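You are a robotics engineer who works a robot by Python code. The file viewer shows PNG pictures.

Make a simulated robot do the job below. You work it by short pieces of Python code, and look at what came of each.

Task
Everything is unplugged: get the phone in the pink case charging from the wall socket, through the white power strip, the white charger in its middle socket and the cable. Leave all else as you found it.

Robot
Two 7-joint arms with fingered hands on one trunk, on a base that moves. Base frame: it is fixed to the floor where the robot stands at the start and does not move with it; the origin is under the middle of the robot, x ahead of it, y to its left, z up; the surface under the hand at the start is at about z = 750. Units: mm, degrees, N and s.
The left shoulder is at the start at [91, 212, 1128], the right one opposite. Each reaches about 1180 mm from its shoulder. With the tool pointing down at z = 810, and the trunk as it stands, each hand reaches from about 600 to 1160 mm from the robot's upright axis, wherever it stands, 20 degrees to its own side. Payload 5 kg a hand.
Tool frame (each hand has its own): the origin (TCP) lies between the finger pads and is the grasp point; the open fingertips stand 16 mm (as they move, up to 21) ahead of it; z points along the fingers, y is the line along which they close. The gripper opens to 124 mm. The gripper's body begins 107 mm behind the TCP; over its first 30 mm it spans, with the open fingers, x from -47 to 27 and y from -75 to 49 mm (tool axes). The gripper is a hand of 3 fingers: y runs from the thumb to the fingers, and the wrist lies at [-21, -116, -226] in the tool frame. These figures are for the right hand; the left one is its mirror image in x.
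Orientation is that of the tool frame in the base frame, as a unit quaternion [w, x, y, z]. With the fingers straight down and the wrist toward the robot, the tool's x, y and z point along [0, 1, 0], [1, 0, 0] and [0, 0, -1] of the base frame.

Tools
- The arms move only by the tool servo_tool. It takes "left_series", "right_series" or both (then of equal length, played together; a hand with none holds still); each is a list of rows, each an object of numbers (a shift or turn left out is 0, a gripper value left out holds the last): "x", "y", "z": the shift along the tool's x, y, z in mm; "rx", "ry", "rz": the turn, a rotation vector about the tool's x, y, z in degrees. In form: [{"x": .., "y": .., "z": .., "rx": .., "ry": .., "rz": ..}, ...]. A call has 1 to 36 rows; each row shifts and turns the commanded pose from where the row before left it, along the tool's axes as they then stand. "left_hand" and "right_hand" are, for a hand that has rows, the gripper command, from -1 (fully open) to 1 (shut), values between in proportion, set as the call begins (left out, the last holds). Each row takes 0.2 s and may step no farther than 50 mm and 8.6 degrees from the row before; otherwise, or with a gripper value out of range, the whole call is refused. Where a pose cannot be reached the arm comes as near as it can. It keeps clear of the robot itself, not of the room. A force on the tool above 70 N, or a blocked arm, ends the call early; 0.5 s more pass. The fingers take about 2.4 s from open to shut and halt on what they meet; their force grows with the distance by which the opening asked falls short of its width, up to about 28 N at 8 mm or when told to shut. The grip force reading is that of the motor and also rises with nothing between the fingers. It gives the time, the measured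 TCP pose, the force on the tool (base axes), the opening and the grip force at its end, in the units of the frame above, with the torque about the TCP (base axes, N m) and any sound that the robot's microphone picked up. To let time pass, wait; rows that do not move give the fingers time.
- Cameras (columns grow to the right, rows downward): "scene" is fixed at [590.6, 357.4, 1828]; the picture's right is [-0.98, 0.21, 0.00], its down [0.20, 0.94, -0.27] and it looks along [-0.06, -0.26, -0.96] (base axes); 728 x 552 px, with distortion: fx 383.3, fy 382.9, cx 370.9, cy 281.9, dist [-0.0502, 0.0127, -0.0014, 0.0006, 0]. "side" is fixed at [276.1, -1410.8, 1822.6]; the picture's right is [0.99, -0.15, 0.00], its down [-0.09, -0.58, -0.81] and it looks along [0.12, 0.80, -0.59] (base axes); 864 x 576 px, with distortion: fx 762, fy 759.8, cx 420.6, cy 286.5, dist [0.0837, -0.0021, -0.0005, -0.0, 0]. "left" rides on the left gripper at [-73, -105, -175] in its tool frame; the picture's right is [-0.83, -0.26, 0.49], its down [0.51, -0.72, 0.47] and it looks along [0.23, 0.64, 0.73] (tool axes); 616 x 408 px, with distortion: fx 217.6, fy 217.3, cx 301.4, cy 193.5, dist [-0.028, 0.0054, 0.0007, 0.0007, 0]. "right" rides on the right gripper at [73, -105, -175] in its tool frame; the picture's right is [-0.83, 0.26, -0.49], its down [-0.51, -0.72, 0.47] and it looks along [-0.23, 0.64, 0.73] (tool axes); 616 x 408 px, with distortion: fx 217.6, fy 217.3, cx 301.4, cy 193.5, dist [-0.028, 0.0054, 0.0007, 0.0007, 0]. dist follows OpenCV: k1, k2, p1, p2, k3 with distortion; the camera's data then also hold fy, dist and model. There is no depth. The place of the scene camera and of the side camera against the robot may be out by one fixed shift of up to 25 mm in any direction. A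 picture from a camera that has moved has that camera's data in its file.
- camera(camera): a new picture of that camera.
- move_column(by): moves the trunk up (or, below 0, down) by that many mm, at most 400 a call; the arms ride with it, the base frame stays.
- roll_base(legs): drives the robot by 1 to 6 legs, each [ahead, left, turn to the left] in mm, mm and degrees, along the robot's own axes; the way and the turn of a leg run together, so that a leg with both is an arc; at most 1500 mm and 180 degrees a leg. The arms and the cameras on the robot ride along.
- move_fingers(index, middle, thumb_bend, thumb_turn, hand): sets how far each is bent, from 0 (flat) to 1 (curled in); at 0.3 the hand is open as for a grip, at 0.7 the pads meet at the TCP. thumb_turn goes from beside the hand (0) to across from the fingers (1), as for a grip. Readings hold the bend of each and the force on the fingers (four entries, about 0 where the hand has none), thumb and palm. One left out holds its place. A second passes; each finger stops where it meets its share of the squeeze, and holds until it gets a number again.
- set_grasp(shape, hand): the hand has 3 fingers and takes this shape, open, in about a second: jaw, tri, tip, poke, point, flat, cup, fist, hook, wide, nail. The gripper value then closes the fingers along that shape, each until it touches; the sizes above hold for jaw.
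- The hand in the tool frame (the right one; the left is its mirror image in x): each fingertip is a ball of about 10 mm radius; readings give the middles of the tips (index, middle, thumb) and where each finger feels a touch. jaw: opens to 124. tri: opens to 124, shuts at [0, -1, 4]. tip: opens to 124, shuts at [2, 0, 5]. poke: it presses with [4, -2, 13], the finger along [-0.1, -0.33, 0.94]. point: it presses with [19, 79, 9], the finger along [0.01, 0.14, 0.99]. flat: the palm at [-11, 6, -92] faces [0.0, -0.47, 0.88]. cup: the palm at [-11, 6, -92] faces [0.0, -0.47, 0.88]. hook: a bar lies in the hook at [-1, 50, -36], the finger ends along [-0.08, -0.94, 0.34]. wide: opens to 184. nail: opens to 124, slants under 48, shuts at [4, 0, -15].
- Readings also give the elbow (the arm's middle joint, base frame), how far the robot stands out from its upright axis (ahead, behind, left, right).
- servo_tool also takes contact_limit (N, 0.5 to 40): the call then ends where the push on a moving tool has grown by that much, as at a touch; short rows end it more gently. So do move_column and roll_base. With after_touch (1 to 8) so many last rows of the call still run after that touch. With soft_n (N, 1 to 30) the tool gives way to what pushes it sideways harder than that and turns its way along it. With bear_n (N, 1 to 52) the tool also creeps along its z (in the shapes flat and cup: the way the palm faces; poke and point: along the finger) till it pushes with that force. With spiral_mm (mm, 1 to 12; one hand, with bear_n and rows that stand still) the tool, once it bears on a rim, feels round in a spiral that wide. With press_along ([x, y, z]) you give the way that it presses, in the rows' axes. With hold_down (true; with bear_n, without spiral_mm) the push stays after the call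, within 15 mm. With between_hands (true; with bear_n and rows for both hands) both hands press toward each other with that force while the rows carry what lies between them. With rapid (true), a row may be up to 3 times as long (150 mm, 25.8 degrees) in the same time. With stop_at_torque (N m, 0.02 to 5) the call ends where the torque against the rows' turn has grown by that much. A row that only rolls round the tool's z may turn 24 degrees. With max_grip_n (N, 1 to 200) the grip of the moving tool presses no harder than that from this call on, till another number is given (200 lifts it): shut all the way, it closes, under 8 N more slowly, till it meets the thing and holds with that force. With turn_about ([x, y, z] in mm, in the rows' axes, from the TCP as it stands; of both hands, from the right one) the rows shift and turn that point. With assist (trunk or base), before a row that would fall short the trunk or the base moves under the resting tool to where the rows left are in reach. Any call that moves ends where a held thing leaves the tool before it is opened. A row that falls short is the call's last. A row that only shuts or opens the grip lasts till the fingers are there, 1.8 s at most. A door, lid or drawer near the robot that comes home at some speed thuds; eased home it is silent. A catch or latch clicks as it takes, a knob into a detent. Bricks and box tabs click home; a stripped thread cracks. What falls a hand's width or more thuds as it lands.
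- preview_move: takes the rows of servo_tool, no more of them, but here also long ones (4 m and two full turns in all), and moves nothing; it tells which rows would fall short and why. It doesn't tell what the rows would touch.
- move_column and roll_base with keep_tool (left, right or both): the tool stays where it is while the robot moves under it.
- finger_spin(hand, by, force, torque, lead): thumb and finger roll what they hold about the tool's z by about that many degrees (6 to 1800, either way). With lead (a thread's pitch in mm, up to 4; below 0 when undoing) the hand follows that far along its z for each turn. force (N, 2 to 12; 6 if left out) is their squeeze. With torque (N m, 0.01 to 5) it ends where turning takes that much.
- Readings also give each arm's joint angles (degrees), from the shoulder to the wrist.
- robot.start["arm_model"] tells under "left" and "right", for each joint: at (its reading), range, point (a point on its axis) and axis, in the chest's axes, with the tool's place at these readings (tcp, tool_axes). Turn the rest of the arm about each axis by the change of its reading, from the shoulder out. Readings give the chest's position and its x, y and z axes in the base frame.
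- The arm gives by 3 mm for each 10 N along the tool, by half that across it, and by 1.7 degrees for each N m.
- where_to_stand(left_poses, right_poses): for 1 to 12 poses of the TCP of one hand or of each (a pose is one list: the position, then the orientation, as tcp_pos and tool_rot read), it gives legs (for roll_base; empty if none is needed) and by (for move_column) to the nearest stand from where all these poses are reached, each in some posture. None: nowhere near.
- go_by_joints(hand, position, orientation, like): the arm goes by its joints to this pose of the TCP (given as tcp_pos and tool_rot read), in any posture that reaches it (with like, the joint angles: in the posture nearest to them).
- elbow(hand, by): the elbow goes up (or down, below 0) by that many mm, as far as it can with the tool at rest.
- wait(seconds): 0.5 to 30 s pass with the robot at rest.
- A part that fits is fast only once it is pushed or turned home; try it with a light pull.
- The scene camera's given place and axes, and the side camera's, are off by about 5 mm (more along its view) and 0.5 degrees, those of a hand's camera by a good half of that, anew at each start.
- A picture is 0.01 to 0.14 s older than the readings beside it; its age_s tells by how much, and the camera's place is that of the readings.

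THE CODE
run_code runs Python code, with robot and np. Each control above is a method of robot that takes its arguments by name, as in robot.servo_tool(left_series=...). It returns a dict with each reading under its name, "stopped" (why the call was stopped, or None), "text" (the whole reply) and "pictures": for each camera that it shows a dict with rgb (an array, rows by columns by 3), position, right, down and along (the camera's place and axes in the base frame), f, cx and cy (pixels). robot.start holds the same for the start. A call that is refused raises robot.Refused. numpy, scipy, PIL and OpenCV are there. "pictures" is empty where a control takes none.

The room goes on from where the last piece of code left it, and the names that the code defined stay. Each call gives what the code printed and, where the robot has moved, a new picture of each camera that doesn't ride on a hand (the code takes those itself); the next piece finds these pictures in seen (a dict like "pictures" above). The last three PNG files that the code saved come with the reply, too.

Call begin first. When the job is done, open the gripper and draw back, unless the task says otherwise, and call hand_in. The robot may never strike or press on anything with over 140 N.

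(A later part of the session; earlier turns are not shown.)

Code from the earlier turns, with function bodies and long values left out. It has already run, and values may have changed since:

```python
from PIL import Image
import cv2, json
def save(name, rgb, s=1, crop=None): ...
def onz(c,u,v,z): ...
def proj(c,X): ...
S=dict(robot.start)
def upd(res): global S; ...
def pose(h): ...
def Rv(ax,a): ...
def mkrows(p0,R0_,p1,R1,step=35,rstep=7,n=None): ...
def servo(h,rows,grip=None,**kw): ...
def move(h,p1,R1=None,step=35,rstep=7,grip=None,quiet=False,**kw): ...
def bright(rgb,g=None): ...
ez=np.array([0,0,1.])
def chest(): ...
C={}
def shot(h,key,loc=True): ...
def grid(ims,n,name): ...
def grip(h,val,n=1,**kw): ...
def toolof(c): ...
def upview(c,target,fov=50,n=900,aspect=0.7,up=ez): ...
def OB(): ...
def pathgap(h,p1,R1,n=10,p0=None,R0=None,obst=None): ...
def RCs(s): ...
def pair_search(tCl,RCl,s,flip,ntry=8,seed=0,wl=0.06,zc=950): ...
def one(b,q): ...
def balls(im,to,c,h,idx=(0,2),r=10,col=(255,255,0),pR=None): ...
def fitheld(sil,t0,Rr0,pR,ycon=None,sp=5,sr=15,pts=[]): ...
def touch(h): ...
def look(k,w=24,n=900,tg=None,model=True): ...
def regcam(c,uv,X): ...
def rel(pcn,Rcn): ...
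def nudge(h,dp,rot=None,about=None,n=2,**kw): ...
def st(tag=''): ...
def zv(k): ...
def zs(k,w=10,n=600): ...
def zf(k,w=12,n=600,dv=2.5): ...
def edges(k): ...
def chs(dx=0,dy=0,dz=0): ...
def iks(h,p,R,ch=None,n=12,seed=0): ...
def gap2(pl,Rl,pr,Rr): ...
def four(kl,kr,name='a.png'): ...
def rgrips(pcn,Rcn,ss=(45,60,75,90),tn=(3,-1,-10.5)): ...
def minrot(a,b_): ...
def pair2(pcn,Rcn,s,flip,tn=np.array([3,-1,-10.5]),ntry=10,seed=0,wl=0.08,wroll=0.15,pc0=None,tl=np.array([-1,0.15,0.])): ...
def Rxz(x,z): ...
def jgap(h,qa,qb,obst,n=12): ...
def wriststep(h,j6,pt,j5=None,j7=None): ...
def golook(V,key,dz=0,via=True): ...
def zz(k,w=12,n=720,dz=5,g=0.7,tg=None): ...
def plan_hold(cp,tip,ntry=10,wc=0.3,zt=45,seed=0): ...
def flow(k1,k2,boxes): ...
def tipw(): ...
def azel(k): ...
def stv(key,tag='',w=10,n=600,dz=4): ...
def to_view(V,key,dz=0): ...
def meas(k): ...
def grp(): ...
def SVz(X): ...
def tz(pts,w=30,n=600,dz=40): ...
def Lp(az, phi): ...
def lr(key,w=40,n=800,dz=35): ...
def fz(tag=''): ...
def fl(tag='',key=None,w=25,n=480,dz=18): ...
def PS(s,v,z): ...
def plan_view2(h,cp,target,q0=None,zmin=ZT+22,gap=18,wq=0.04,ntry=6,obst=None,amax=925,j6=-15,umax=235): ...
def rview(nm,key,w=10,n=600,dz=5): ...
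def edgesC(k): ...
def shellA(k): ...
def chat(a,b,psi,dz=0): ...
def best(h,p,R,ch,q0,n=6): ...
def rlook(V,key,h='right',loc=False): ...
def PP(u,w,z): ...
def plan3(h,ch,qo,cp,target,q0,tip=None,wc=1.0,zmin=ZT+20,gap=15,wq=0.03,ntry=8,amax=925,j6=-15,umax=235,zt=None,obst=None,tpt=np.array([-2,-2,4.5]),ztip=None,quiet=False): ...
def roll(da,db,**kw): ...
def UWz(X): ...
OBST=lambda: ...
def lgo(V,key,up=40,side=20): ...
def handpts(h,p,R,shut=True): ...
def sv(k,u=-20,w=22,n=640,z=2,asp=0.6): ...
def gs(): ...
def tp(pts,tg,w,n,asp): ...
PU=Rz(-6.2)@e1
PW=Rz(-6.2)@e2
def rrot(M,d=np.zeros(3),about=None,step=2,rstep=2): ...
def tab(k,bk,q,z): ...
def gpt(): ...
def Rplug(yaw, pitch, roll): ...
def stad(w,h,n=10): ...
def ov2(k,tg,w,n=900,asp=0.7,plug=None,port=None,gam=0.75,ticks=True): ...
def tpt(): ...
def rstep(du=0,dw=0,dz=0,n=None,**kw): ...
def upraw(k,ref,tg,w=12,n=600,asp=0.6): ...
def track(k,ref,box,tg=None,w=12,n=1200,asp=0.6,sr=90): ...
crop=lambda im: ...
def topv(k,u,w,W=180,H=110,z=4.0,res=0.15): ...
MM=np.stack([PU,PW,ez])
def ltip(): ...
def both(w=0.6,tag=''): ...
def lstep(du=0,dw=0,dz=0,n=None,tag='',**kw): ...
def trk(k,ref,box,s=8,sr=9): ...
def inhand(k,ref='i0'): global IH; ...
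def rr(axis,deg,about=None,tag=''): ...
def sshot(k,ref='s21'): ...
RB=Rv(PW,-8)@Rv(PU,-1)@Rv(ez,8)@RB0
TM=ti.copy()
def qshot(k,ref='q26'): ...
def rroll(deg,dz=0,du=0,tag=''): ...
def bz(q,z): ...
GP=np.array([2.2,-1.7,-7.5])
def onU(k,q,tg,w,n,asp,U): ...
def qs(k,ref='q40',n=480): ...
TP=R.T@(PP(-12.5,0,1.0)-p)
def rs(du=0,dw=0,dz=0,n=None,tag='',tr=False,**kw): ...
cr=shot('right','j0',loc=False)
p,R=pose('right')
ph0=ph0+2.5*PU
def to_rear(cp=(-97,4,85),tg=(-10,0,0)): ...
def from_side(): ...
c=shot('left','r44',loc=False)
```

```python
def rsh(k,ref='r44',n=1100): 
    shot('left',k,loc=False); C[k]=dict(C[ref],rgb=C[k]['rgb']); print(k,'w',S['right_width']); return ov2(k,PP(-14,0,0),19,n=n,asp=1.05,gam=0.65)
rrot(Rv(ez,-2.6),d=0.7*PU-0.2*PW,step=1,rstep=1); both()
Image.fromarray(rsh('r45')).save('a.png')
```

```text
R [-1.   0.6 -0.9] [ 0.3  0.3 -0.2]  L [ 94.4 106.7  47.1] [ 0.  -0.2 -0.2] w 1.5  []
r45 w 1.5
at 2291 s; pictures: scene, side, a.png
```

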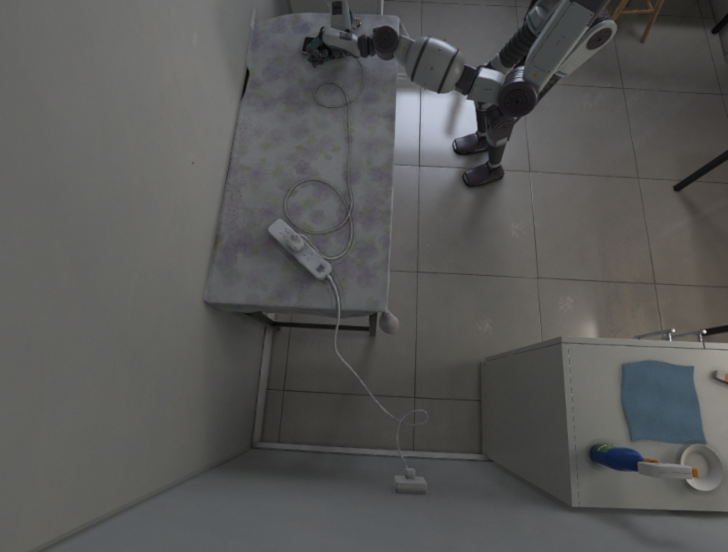

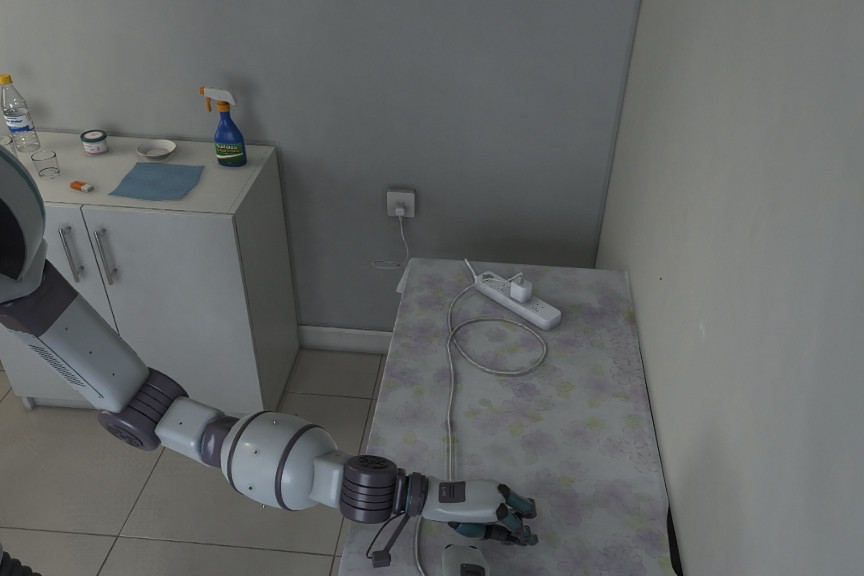

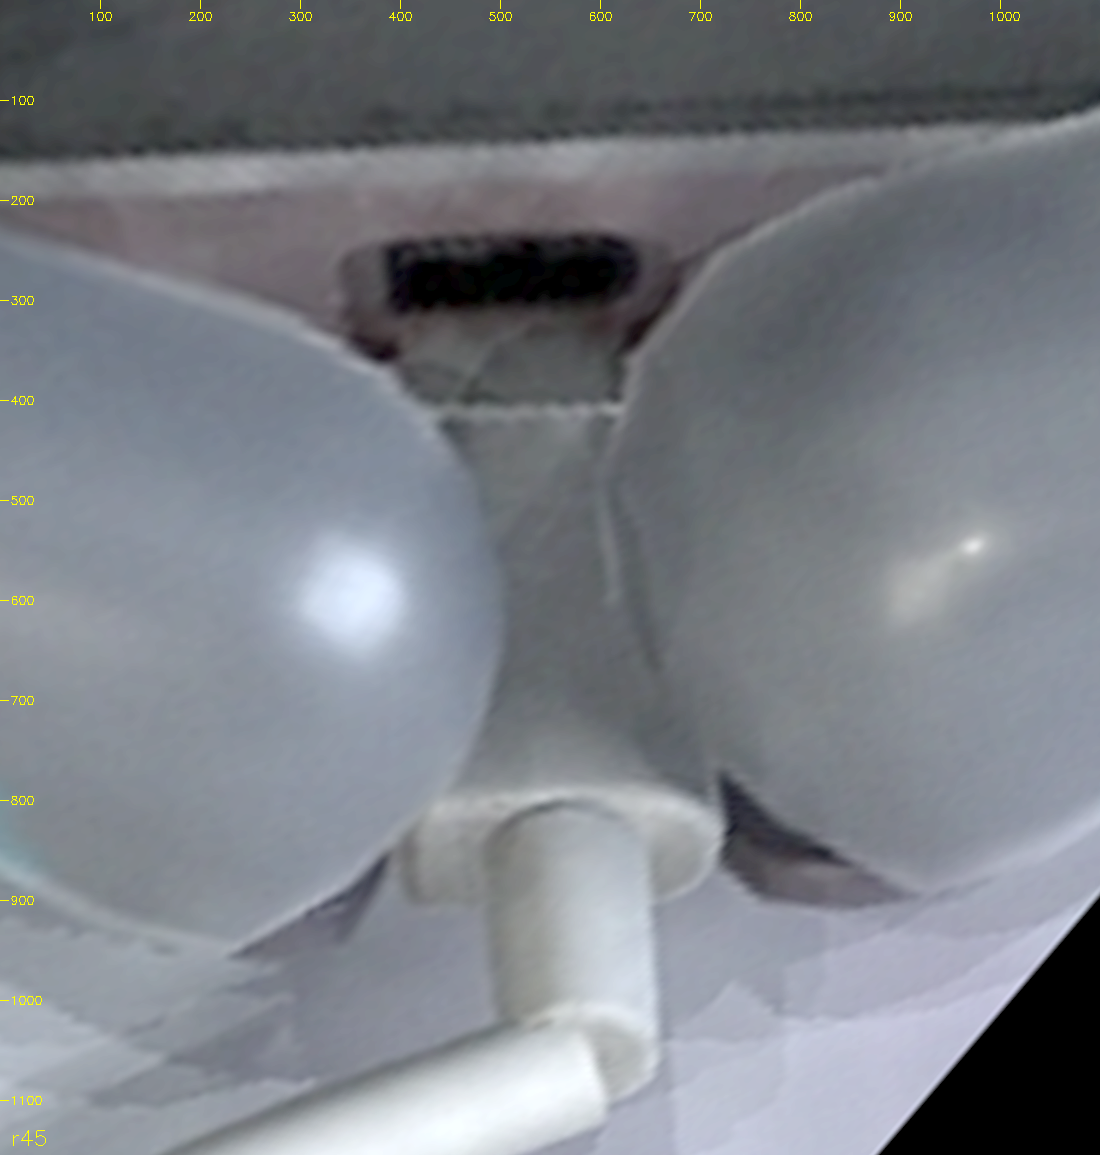

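```python
def tr2(k,ref='r45'):
    A=lambda kk: cv2.GaussianBlur(upview(C[kk],PP(-14,0,0),19,n=1100,aspect=1.05)[0].mean(2).astype(np.float32),(0,0),2)
    a,b=A(ref),A(k); out=[]
    for (x0,y0,x1,y1) in [(330,110,700,275),(400,770,730,930)]:
        sr=70; T=a[y0:y1,x0:x1]; X0,Y0=max(0,x0-sr),max(0,y0-sr); r=cv2.matchTemplate(b[Y0:y1+sr,X0:x1+sr],T,cv2.TM_CCOEFF_NORMED); _,mx,_,loc=cv2.minMaxLoc(r)
        out.append((loc[0]+X0-x0,loc[1]+Y0-y0,round(mx,2)))
    print('   phone px',out[0],'plug px',out[1]); return out
rs(0.8,-0.3,-0.1); rsh('r46'); o=tr2('r46')
for i in range(5):
    if o[0][1]<-3: break
    rs(0.6); im=rsh('r46'); o=tr2('r46')
Image.fromarray(rsh('r46')).save('a.png')
```

```text
R [-1.1 -0.7 -0.3] [-0.2  0.1 -0.4]  L [ 94.3 106.7  47.1] [ 0.2 -0.1  0. ] w 1.5  []
r46 w 1.5
   phone px (1, -1, 0.99) plug px (22, -26, 0.98)
 R [-0.  -1.5 -1.2] [-1.1 -0.1  0. ]  L [ 94.3 106.7  47.2] [-0.2  0.2 -0.2] w 1.6  []
r46 w 1.6
   phone px (-3, -12, 0.99) plug px (14, -45, 0.98)
r46 w 1.6
at 2300 s; pictures: scene, side, a.png
```

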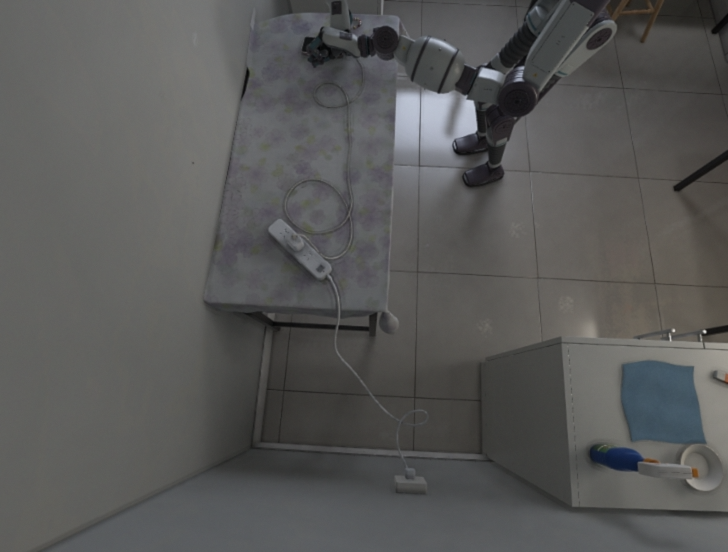

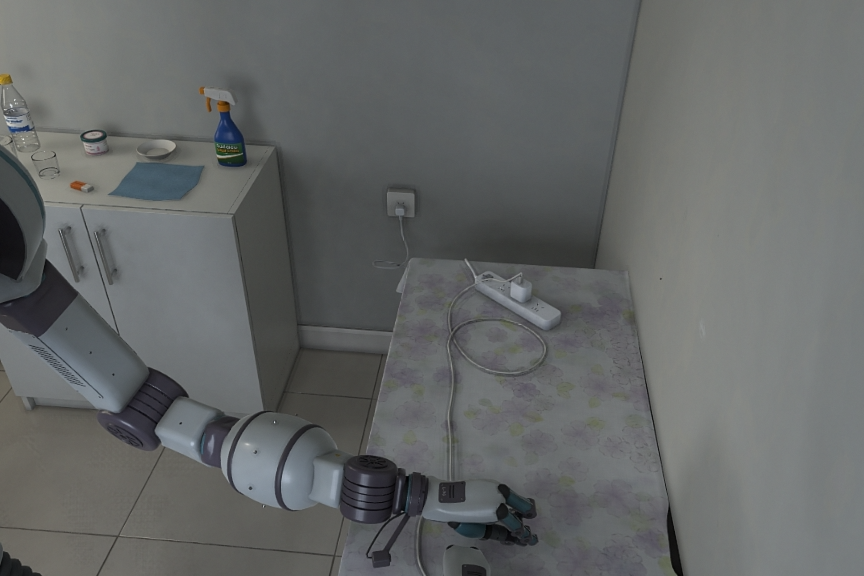

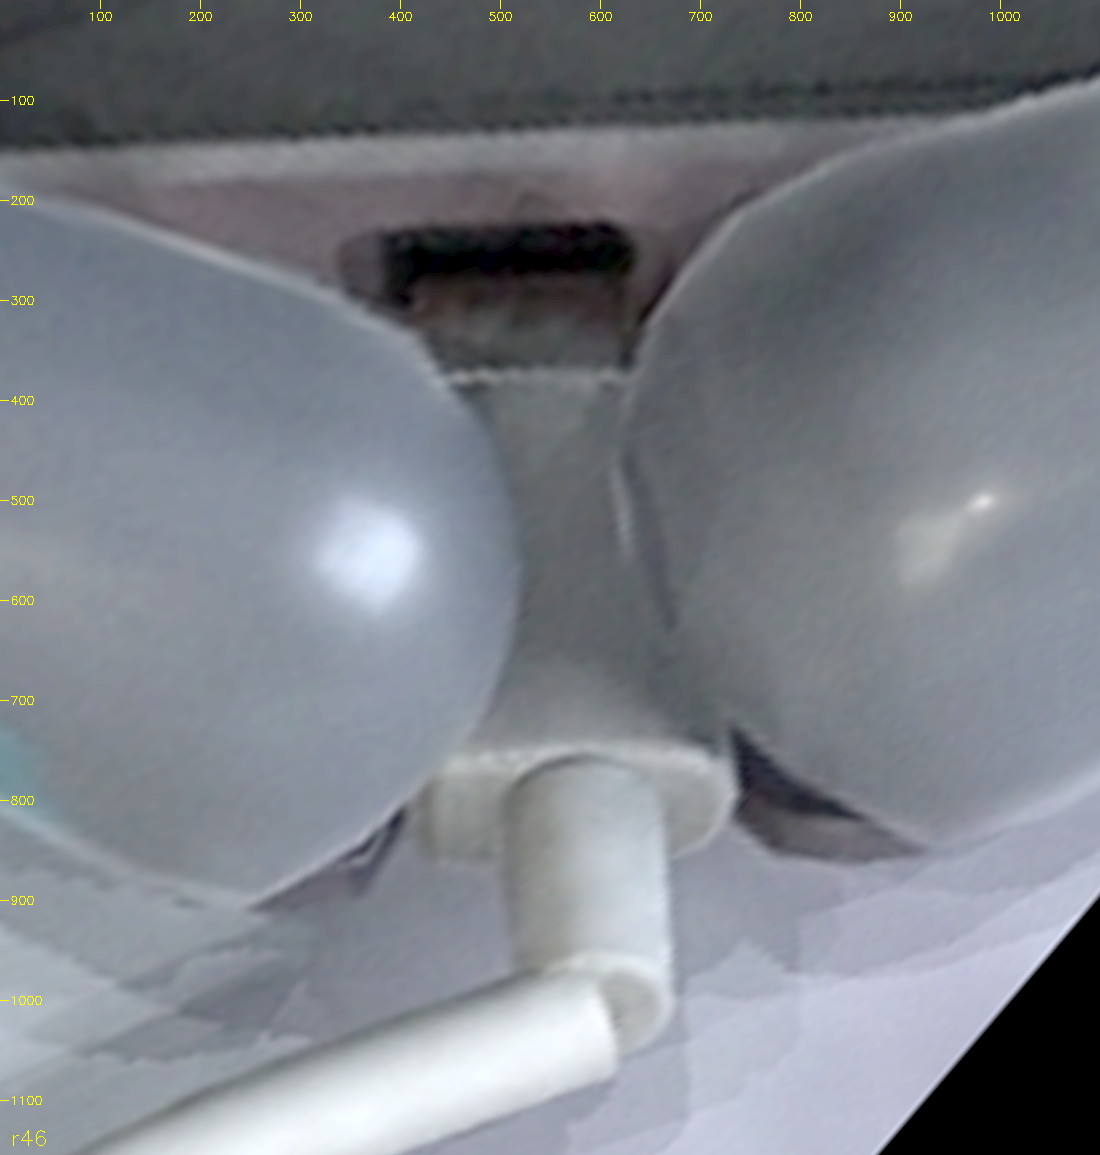

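```python
p0,R0=pose('left'); w0=p0+30*PW+15*PU+30*ez
pB=PP(166,-2,9)-RB@TM
move('left',w0,R0,step=15,quiet=True); assert pathgap('left',pB+40*ez,RB)>10
move('left',pB+40*ez,RB,step=25,rstep=5,quiet=True)
move('left',pB+2*ez,RB,step=10,quiet=True); both()
c=shot('left','b5',loc=False); shot('right','j1',loc=False)
Image.fromarray(topv('b5',130,0,W=120,H=110,res=0.12)).save('a.png')
```

```text
path gap 41 zmin 789 amax 806 rot 92
 R [-0.  -1.5 -0.7] [0.3 0.1 0.3]  L [165.9  -1.7  10.2] [ 0.1 -0.   0.2] w 2.1  []
at 2310 s; pictures: scene, side, a.png
```

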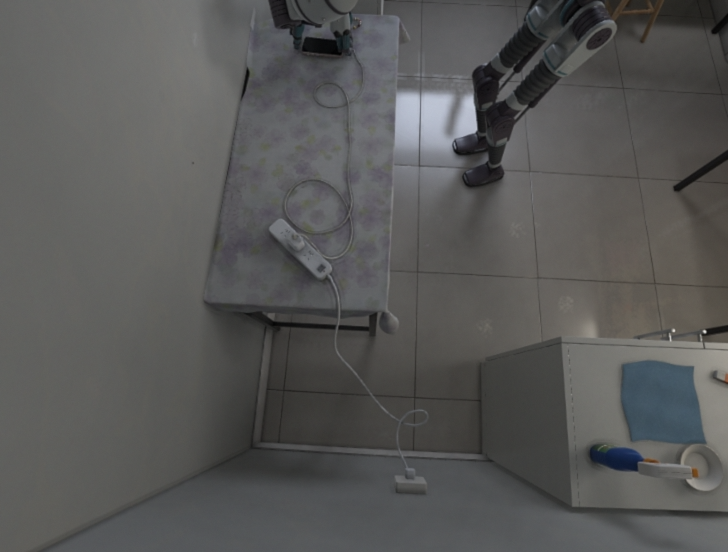

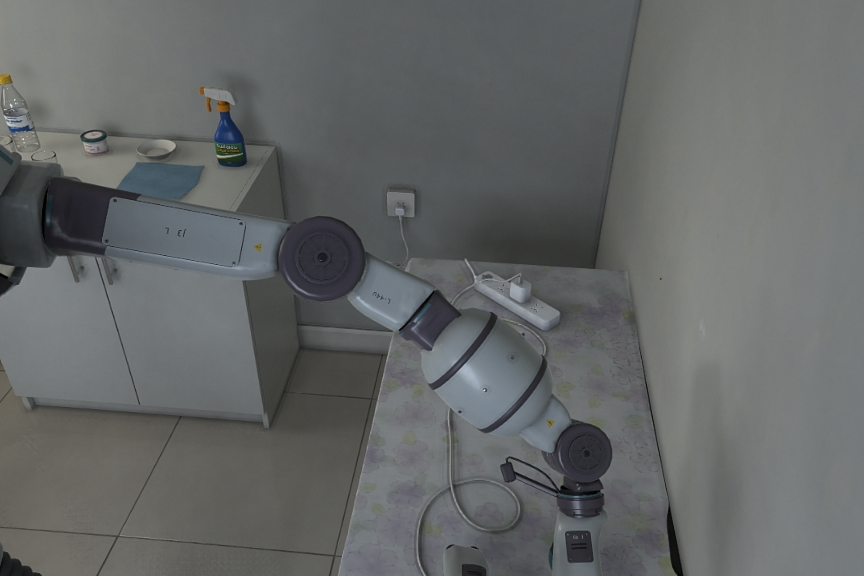

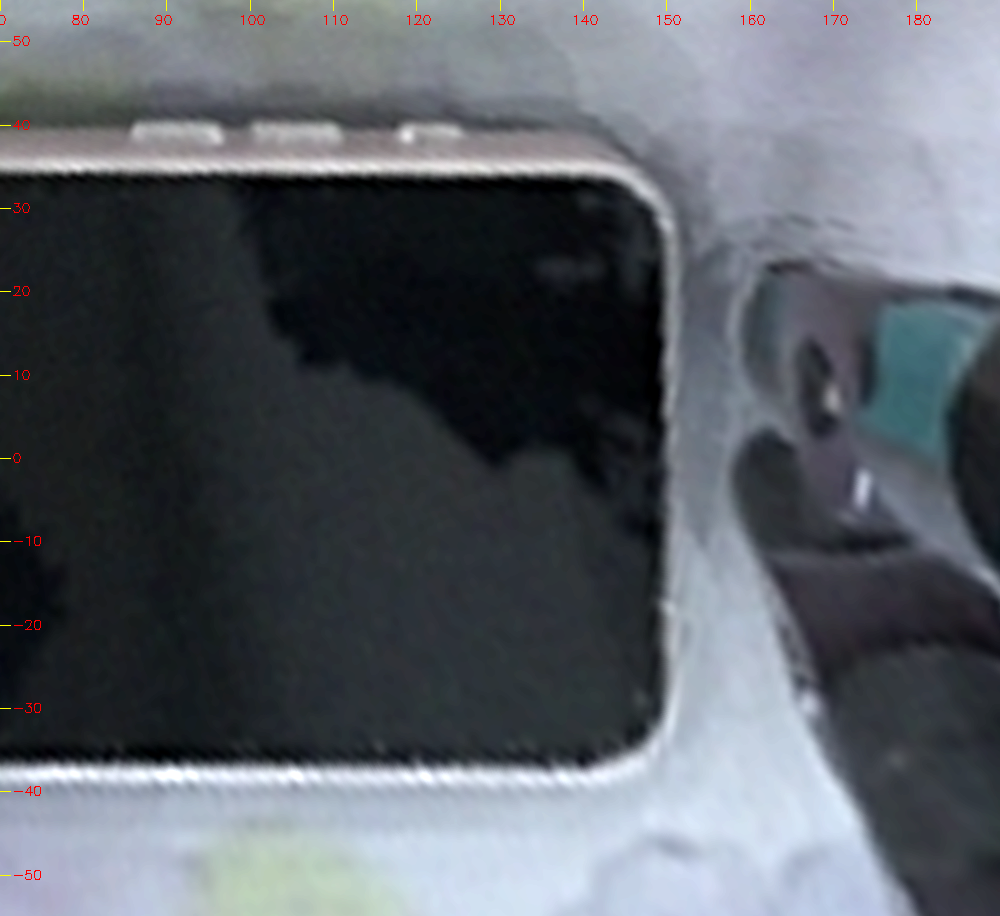

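```python
cr=C['j1']; print(proj(cr,PP(99,-40,-1)))
grid([cv2.resize(bright(C[k]['rgb'][205:265,265:335]),None,fx=10,fy=10,interpolation=cv2.INTER_CUBIC) for k in ['j0','j1']],2,'a.png')
for i in range(8):
    lstep(0,0,-1.5 if i<2 else -1.0)
    if S['left_mean force'][2]>0.9: break
lstep(0,0,0.6)
lstep(-3,0,0)
for i in range(6):
    lstep(-1.0,0,0)
    if (MM@np.array(S['left_mean force']))[0]>1.4 and (MM@np.array(S['right_mean force']))[0]<-0.6: break
gs()
c=shot('left','b6',loc=False); shot('right','j2',loc=False)
Image.fromarray(topv('b6',130,0,W=120,H=110,res=0.15)).save('b.png')
```

```text
[415.01 324.89]
 R [ 0.3  0.1 -0.5] [-0.2 -0.2  0.1]  L [167.4  -1.8   8.9] [ 0.1 -0.3 -0.1] w 2.0  []
 R [ 0.3 -0.  -0.5] [ 0.1  0.  -0. ]  L [166.8  -2.5   7.4] [-0.2  0.1  0.2] w 2.0  []
 R [ 0.3 -0.  -0.5] [ 0.1  0.1 -0. ]  L [166.9  -2.7   5.5] [ 0.  -0.1  0.2] w 2.2  []
 R [ 0.1 -0.  -0.5] [-0.4  0.4 -0.5]  L [166.8  -2.7   5.3] [-0.   0.2  2.7] w 2.2  []
 R [ 0.3  0.1 -0.4] [-0.3  0.1  0.2]  L [166.7  -2.5   5.5] [ 0.  -0.2  0.4] w 2.2  []
 R [ 0.3 -0.  -0.4] [0.1 0.3 0.1]  L [164.5  -2.6   7.3] [ 0.1 -0.   0.3] w 2.2  []
 R [ 0.3  0.1 -0.5] [-0.2 -0.1 -0.1]  L [163.2  -1.5   7.2] [0.2 0.  0.3] w 2.2  []
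 R [ 0.4 -0.  -0.5] [ 0.1 -0.1 -0.5]  L [161.7  -2.6   7.1] [ 0.3  0.3 -0. ] w 2.2  []
 R [ 0.2  0.  -0.5] [-0.9  0.5 -0.2]  L [160.1  -2.4   5.4] [ 1.9 -0.3  0.4] w 2.0  []
  grip 9.7 13.9 10.0 [5.9, 10.0, -14.0] [3.3, -13.8, -15.6] ['right_touch: [[0.5, 4.2, -6.1], -, [0.3, -6.9, -8.4]]']
at 2324 s; pictures: scene, side, a.png, b.png
```

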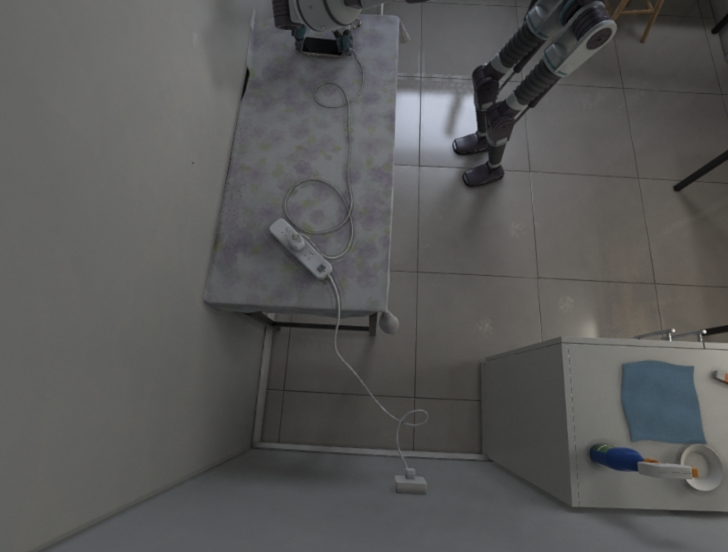

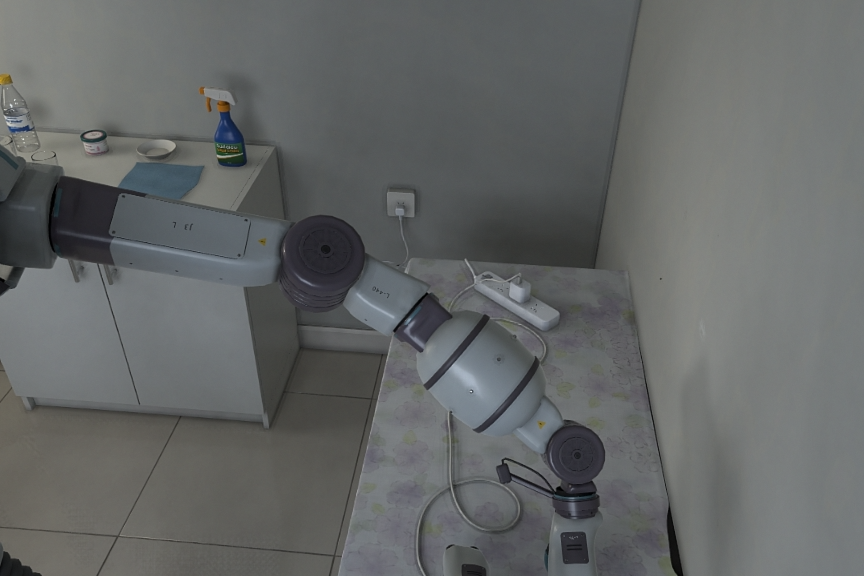

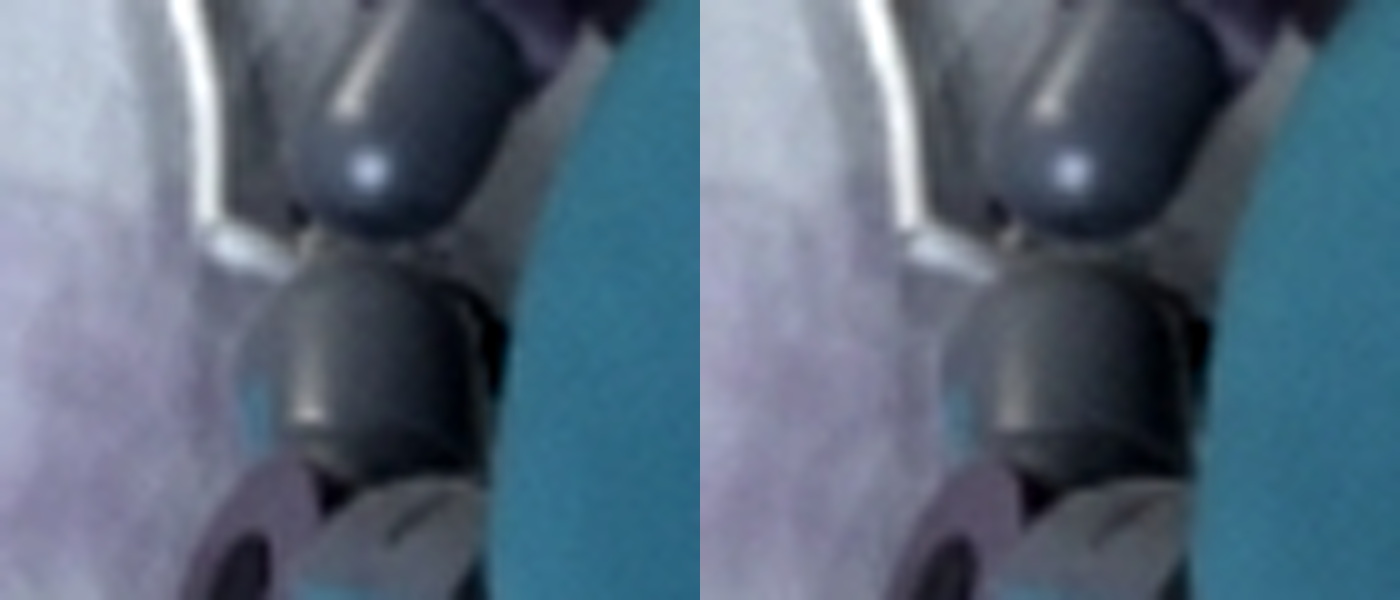

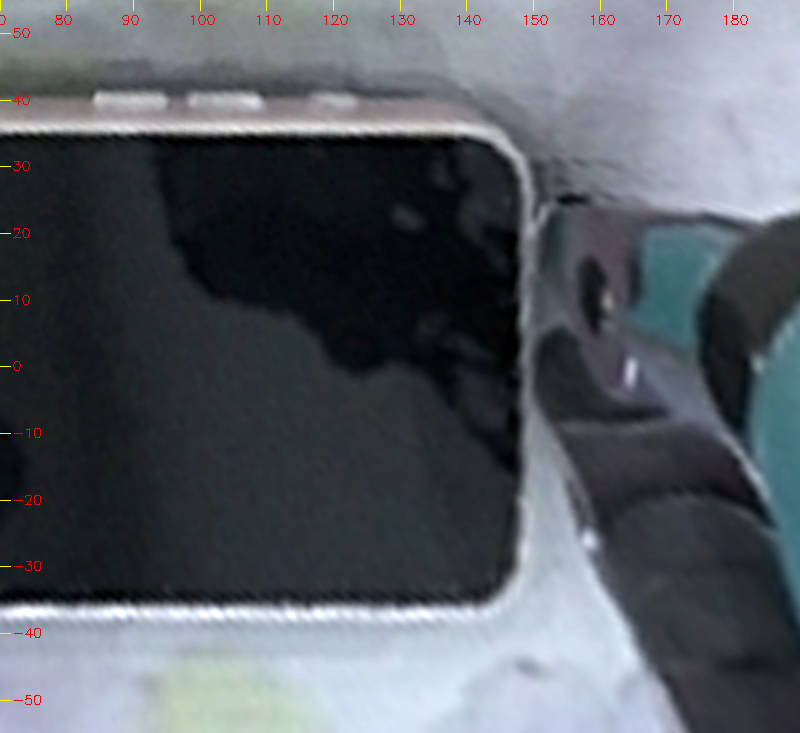

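```python
im=cv2.resize(bright(C['j2']['rgb'][200:360,270:460]),None,fx=6,fy=6,interpolation=cv2.INTER_CUBIC)
for x in range(280,460,10): cv2.putText(im,str(x),((x-270)*6-12,14),0,0.4,(255,255,0),1); cv2.line(im,((x-270)*6,16),((x-270)*6,24),(255,255,0),1)
for y in range(210,360,10): cv2.putText(im,str(y),(2,(y-200)*6+4),0,0.4,(255,255,0),1); cv2.line(im,(28,(y-200)*6),(36,(y-200)*6),(255,255,0),1)
Image.fromarray(im).save('a.png')
```

```text
at 2324 s; pictures: a.png
```

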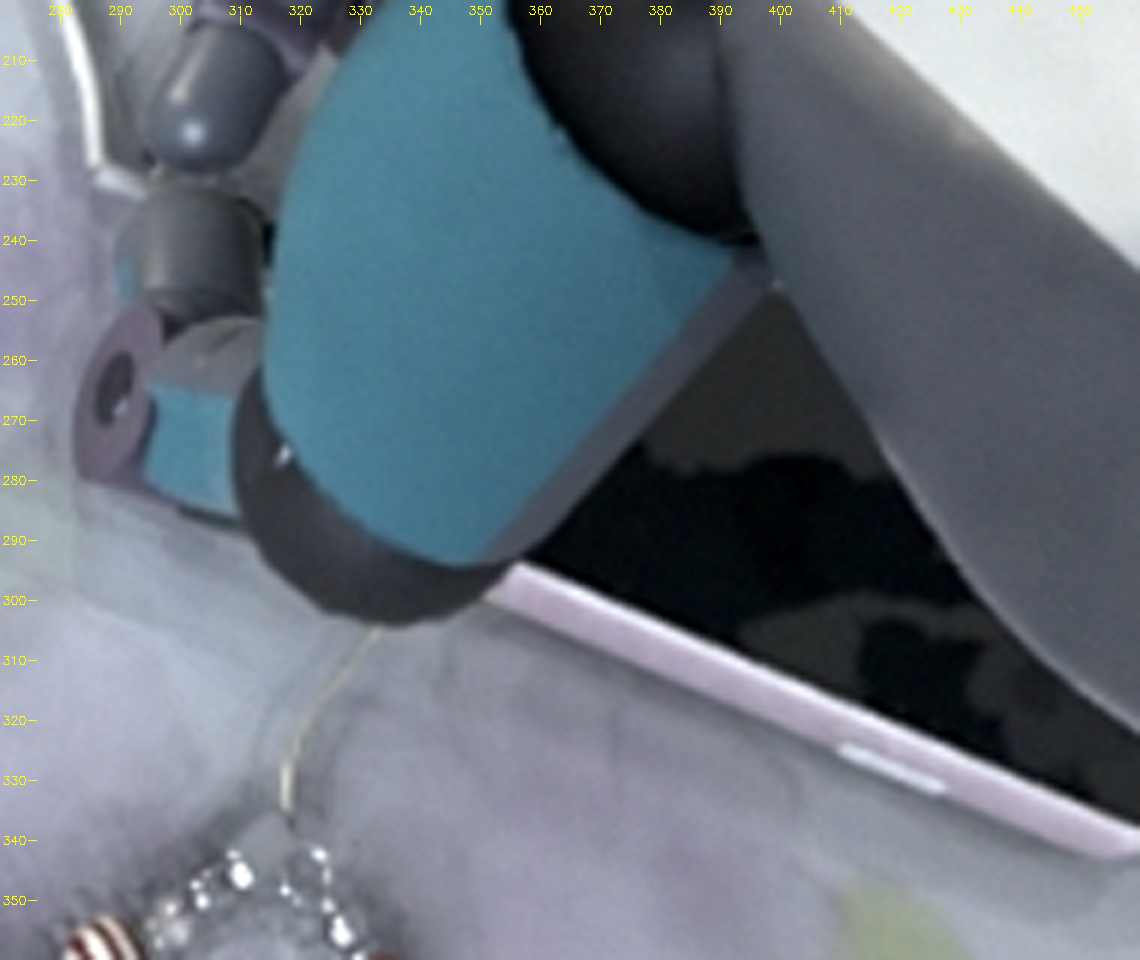

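```python
BXP=(406,320,432,335); BXR=(282,220,292,233)
def depth(k,ref='j2',pr=True):
    c=dict(C[k]); Rt_=toolof(c) if False else None
    p,R=POSE[k]; g=p+R@GP; c['position']=c['position']+(ph0[2]-g[2])*ez; out=[]
    for box in (BXP,BXR):
        d,mx=trk(k,ref,box,sr=13); q=np.array([(box[0]+box[2])/2,(box[1]+box[3])/2])+d
        out.append(MM@(np.ravel(onz(c,*q,ph0[2]))-g)); out.append(mx)
    return out
POSE={'j2':pose('right')}; D0=depth('j2')
def dshow():
    shot('right','jj',loc=False); POSE['jj']=pose('right'); o=depth('jj'); dp=o[0]-D0[0]; dr=o[2]-D0[2]
    print('      depth %.1f  slip %.1f  phoneW %.1f reliefW %.1f (%.2f %.2f) thumb %.1f'%(dr[0]-dp[0],-dr[0],dp[1],dr[1],o[1],o[3],S['right_finger forces'][4])); return dr[0]-dp[0],-dr[0]
def push(dr,dl,dzr=0,dzl=0,dwr=0,n=2,tag=''):
    p,R=pose('right'); v=R.T@(dr*PU+dzr*ez+dwr*PW)/n; p,R=pose('left'); w=R.T@(-dl*PU+dzl*ez)/n
    upd(robot.servo_tool(right_series=[dict(x=float(v[0]),y=float(v[1]),z=float(v[2]))]*n,left_series=[dict(x=float(w[0]),y=float(w[1]),z=float(w[2]))]*n)); both(0.5,tag); return dshow()
FU=lambda: -(MM@np.array(S['right_mean force']))[0]
push(0.5,0.3,dzl=-0.8)
for i in range(10):
    d,s=push(0.8,0.4)
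    if FU()>9 or s>1.5: break
gs()
```

```text
R [ 0.1 -0.1 -0.5] [-0.2 -0.1 -0.2]  L [160.2  -2.5   5.3] [1.3 0.2 2.4] w 2.0  []
      depth 0.0  slip 0.0  phoneW 0.1 reliefW 0.2 (1.00 1.00) thumb 13.8
 R [ 2.2 -2.2 -0.9] [-2.4  0.5 -0. ]  L [159.8  -2.5   5.3] [ 3.  -0.2  2.1] w 2.0  []
      depth -1.8  slip 1.2  phoneW 4.3 reliefW 4.7 (0.99 1.00) thumb 13.7
 R [ 2.3 -1.9 -0.9] [-2.8  0.2  0.6]  L [159.8  -2.5   5.3] [ 3.1 -0.   1.9] w 2.0  []
      depth -1.7  slip 1.2  phoneW 4.1 reliefW 4.6 (1.00 0.99) thumb 13.7
 R [ 2.7 -0.4 -0.2] [-3.6  0.3 -0.3]  L [159.7  -2.8   5.3] [4.3 0.3 1.8] w 1.8  []
      depth 0.4  slip 1.3  phoneW 1.4 reliefW 2.0 (1.00 0.99) thumb 13.0
 R [ 2.6 -0.5 -0.3] [-4.3  0.3 -0.7]  L [159.8  -2.7   5.3] [ 4.1 -0.1  2. ] w 2.1  []
      depth -0.4  slip 0.5  phoneW 2.1 reliefW 2.9 (0.99 0.99) thumb 12.7
 R [ 2.9 -0.1 -0.7] [-4.3  0.1 -0. ]  L [159.3  -3.7   5.2] [ 5.9 -0.2  3.5] w 2.1  []
      depth -0.4  slip 0.7  phoneW 2.0 reliefW 2.9 (0.99 0.99) thumb 12.5
 R [ 3.8 -0.5 -0.5] [-5.7 -0.1 -0.8]  L [159.2  -3.5   5.2] [ 5.6 -0.7  3.5] w 2.1  []
      depth -0.6  slip 0.8  phoneW 1.9 reliefW 3.0 (0.99 0.99) thumb 12.2
 R [ 4.5  0.  -1.8] [-6.4 -0.4 -0.9]  L [159.3  -2.    6. ] [ 6.5 -0.5  1.8] w 2.1  []
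      depth -1.5  slip 2.7  phoneW 3.0 reliefW 5.5 (1.00 0.97) thumb 11.9
  grip 9.1 11.9 9.9 [5.9, 10.0, -14.0] [3.9, -13.8, -15.9] ['right_touch: [[3.0, 3.1, -7.2], -, [1.3, -6.3, -7.8]]']
at 2333 s; pictures: scene, side
```

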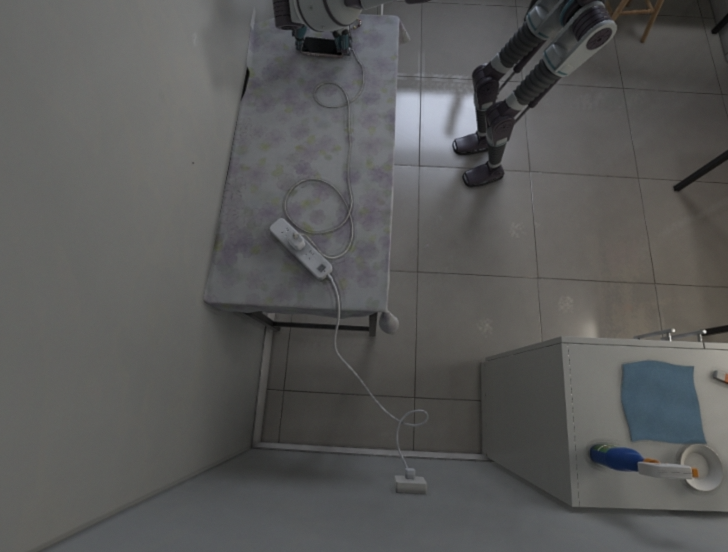

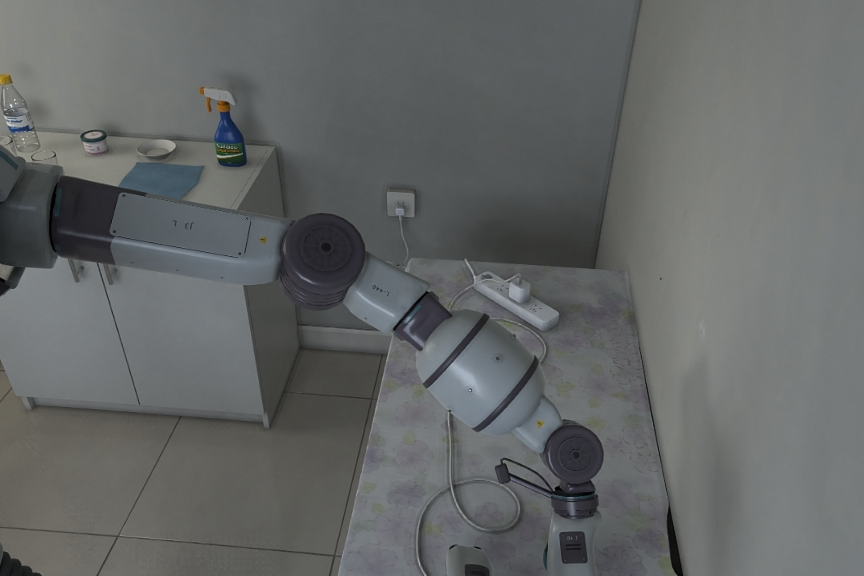

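```python
def dshow(ref='j2',new=True):
    if new: shot('right','jj',loc=False)
    c=C[ref]; out=[]
    for box in (BXP,BXR):
        d,mx=trk('jj',ref,box,sr=13); q=np.array([(box[0]+box[2])/2,(box[1]+box[3])/2])
        out.append(MM@(np.ravel(onz(c,*(q+d),ph0[2]))-np.ravel(onz(c,*q,ph0[2])))); out.append(mx)
    dp,dr=out[0],out[2]
    print('      depth %.1f  slip %.1f  phoneW %.1f reliefW %.1f (%.2f %.2f) thumb %.1f'%(dr[0]-dp[0],-dr[0],dp[1],dr[1],out[1],out[3],S['right_finger forces'][4])); return dr[0]-dp[0],-dr[0]
d,s=dshow(new=False)
for i in range(6):
    if FU()>9 or s>1.6: break
    d,s=push(0.8,0.4)
gs()
grid([cv2.resize(bright(C[k]['rgb'][205:265,265:335]),None,fx=10,fy=10,interpolation=cv2.INTER_CUBIC) for k in ['j2','jj']],2,'a.png')
```

```text
depth 1.7  slip 2.3  phoneW -0.8 reliefW 0.9 (1.00 0.97) thumb 11.9
  grip 9.1 11.9 9.9 [5.9, 10.0, -14.0] [3.9, -13.8, -15.9] ['right_touch: [[3.0, 3.1, -7.2], -, [1.3, -6.3, -7.8]]']
at 2333 s; pictures: a.png
```

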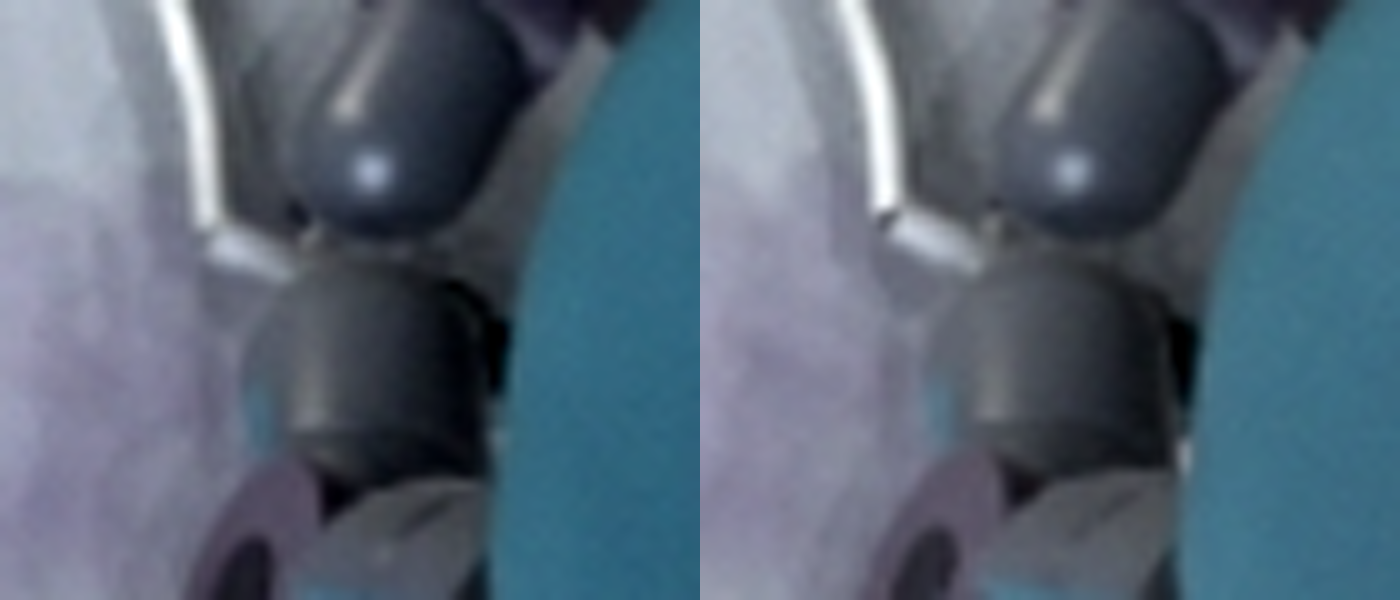

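```python
grip('right',1.0,3,max_grip_n=15); both(); dshow(); gs()
def rrock(axis,deg,tag=''):
    p,R=pose('right'); g=gpt(); M=Rv(axis,deg); dd=(g-p)-M@(g-p)
    servo('right',mkrows(np.zeros(3),R,dd,M@R,1,1,n=2)); both(0.5,tag); return dshow()
d,s=rrock(ez,2,'yaw+2')
for i in range(5):
    d,s=push(0.8,0.4)
    if FU()>11.5 or s>4: break
gs()
grid([cv2.resize(bright(C[k]['rgb'][205:295,265:335]),None,fx=9,fy=9,interpolation=cv2.INTER_CUBIC) for k in ['j2','jj']],2,'a.png')
```

```text
R [ 5.   0.6 -0.1] [-5.4 -0.5  0.2]  L [159.1  -2.    6. ] [ 6.3 -0.2  1.8] w 0.0  []
      depth 2.8  slip 2.9  phoneW -0.5 reliefW 0.1 (0.99 0.98) thumb 16.9
  grip 13.1 16.9 15.8 [7.4, 9.8, -13.5] [3.9, -13.4, -16.3] ['right_touch: [[2.3, 2.9, -5.7], -, [3.6, -6.0, -7.2]]']
yaw+2 R [ 5.3  0.8 -0. ] [-6.9 -0.5  0.7]  L [159.2  -2.    6. ] [ 6.5 -0.5  1.4] w 0.0  []
      depth 4.2  slip 2.9  phoneW -3.2 reliefW 0.3 (0.99 0.97) thumb 17.1
 R [ 5.1  0.9 -0. ] [-7.3 -0.8  0.6]  L [159.   -2.5   5.9] [7.2 0.4 3.2] w 0.0  []
      depth 4.4  slip 2.8  phoneW -3.6 reliefW 0.3 (0.99 0.98) thumb 17.0
 R [5.8 1.7 0.2] [-8.7 -0.5  1.2]  L [159.1  -2.6   6. ] [8.  0.6 2.6] w 0.0  []
      depth 4.3  slip 3.0  phoneW -4.0 reliefW 0.2 (0.98 0.97) thumb 17.2
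 R [6.3 1.3 0.1] [-9.1 -0.3  0.4]  L [159.2  -3.    6.7] [7.9 0.2 3. ] w 0.0  []
      depth 4.3  slip 3.3  phoneW -3.6 reliefW 0.4 (0.99 0.98) thumb 17.3
 R [ 7.   0.6 -1. ] [-8.9 -1.1  0.4]  L [158.8  -2.7   6.7] [ 8.5 -0.2  3.1] w 0.0  []
      depth 3.8  slip 4.5  phoneW -3.1 reliefW -0.3 (0.98 0.98) thumb 15.9
  grip 16.4 15.9 15.4 [7.4, 9.8, -13.5] [3.9, -13.4, -16.3] ['right_touch: [[4.3, 3.5, -5.7], -, [3.5, -6.9, -7.7]]']
at 2340 s; pictures: scene, side, a.png
```

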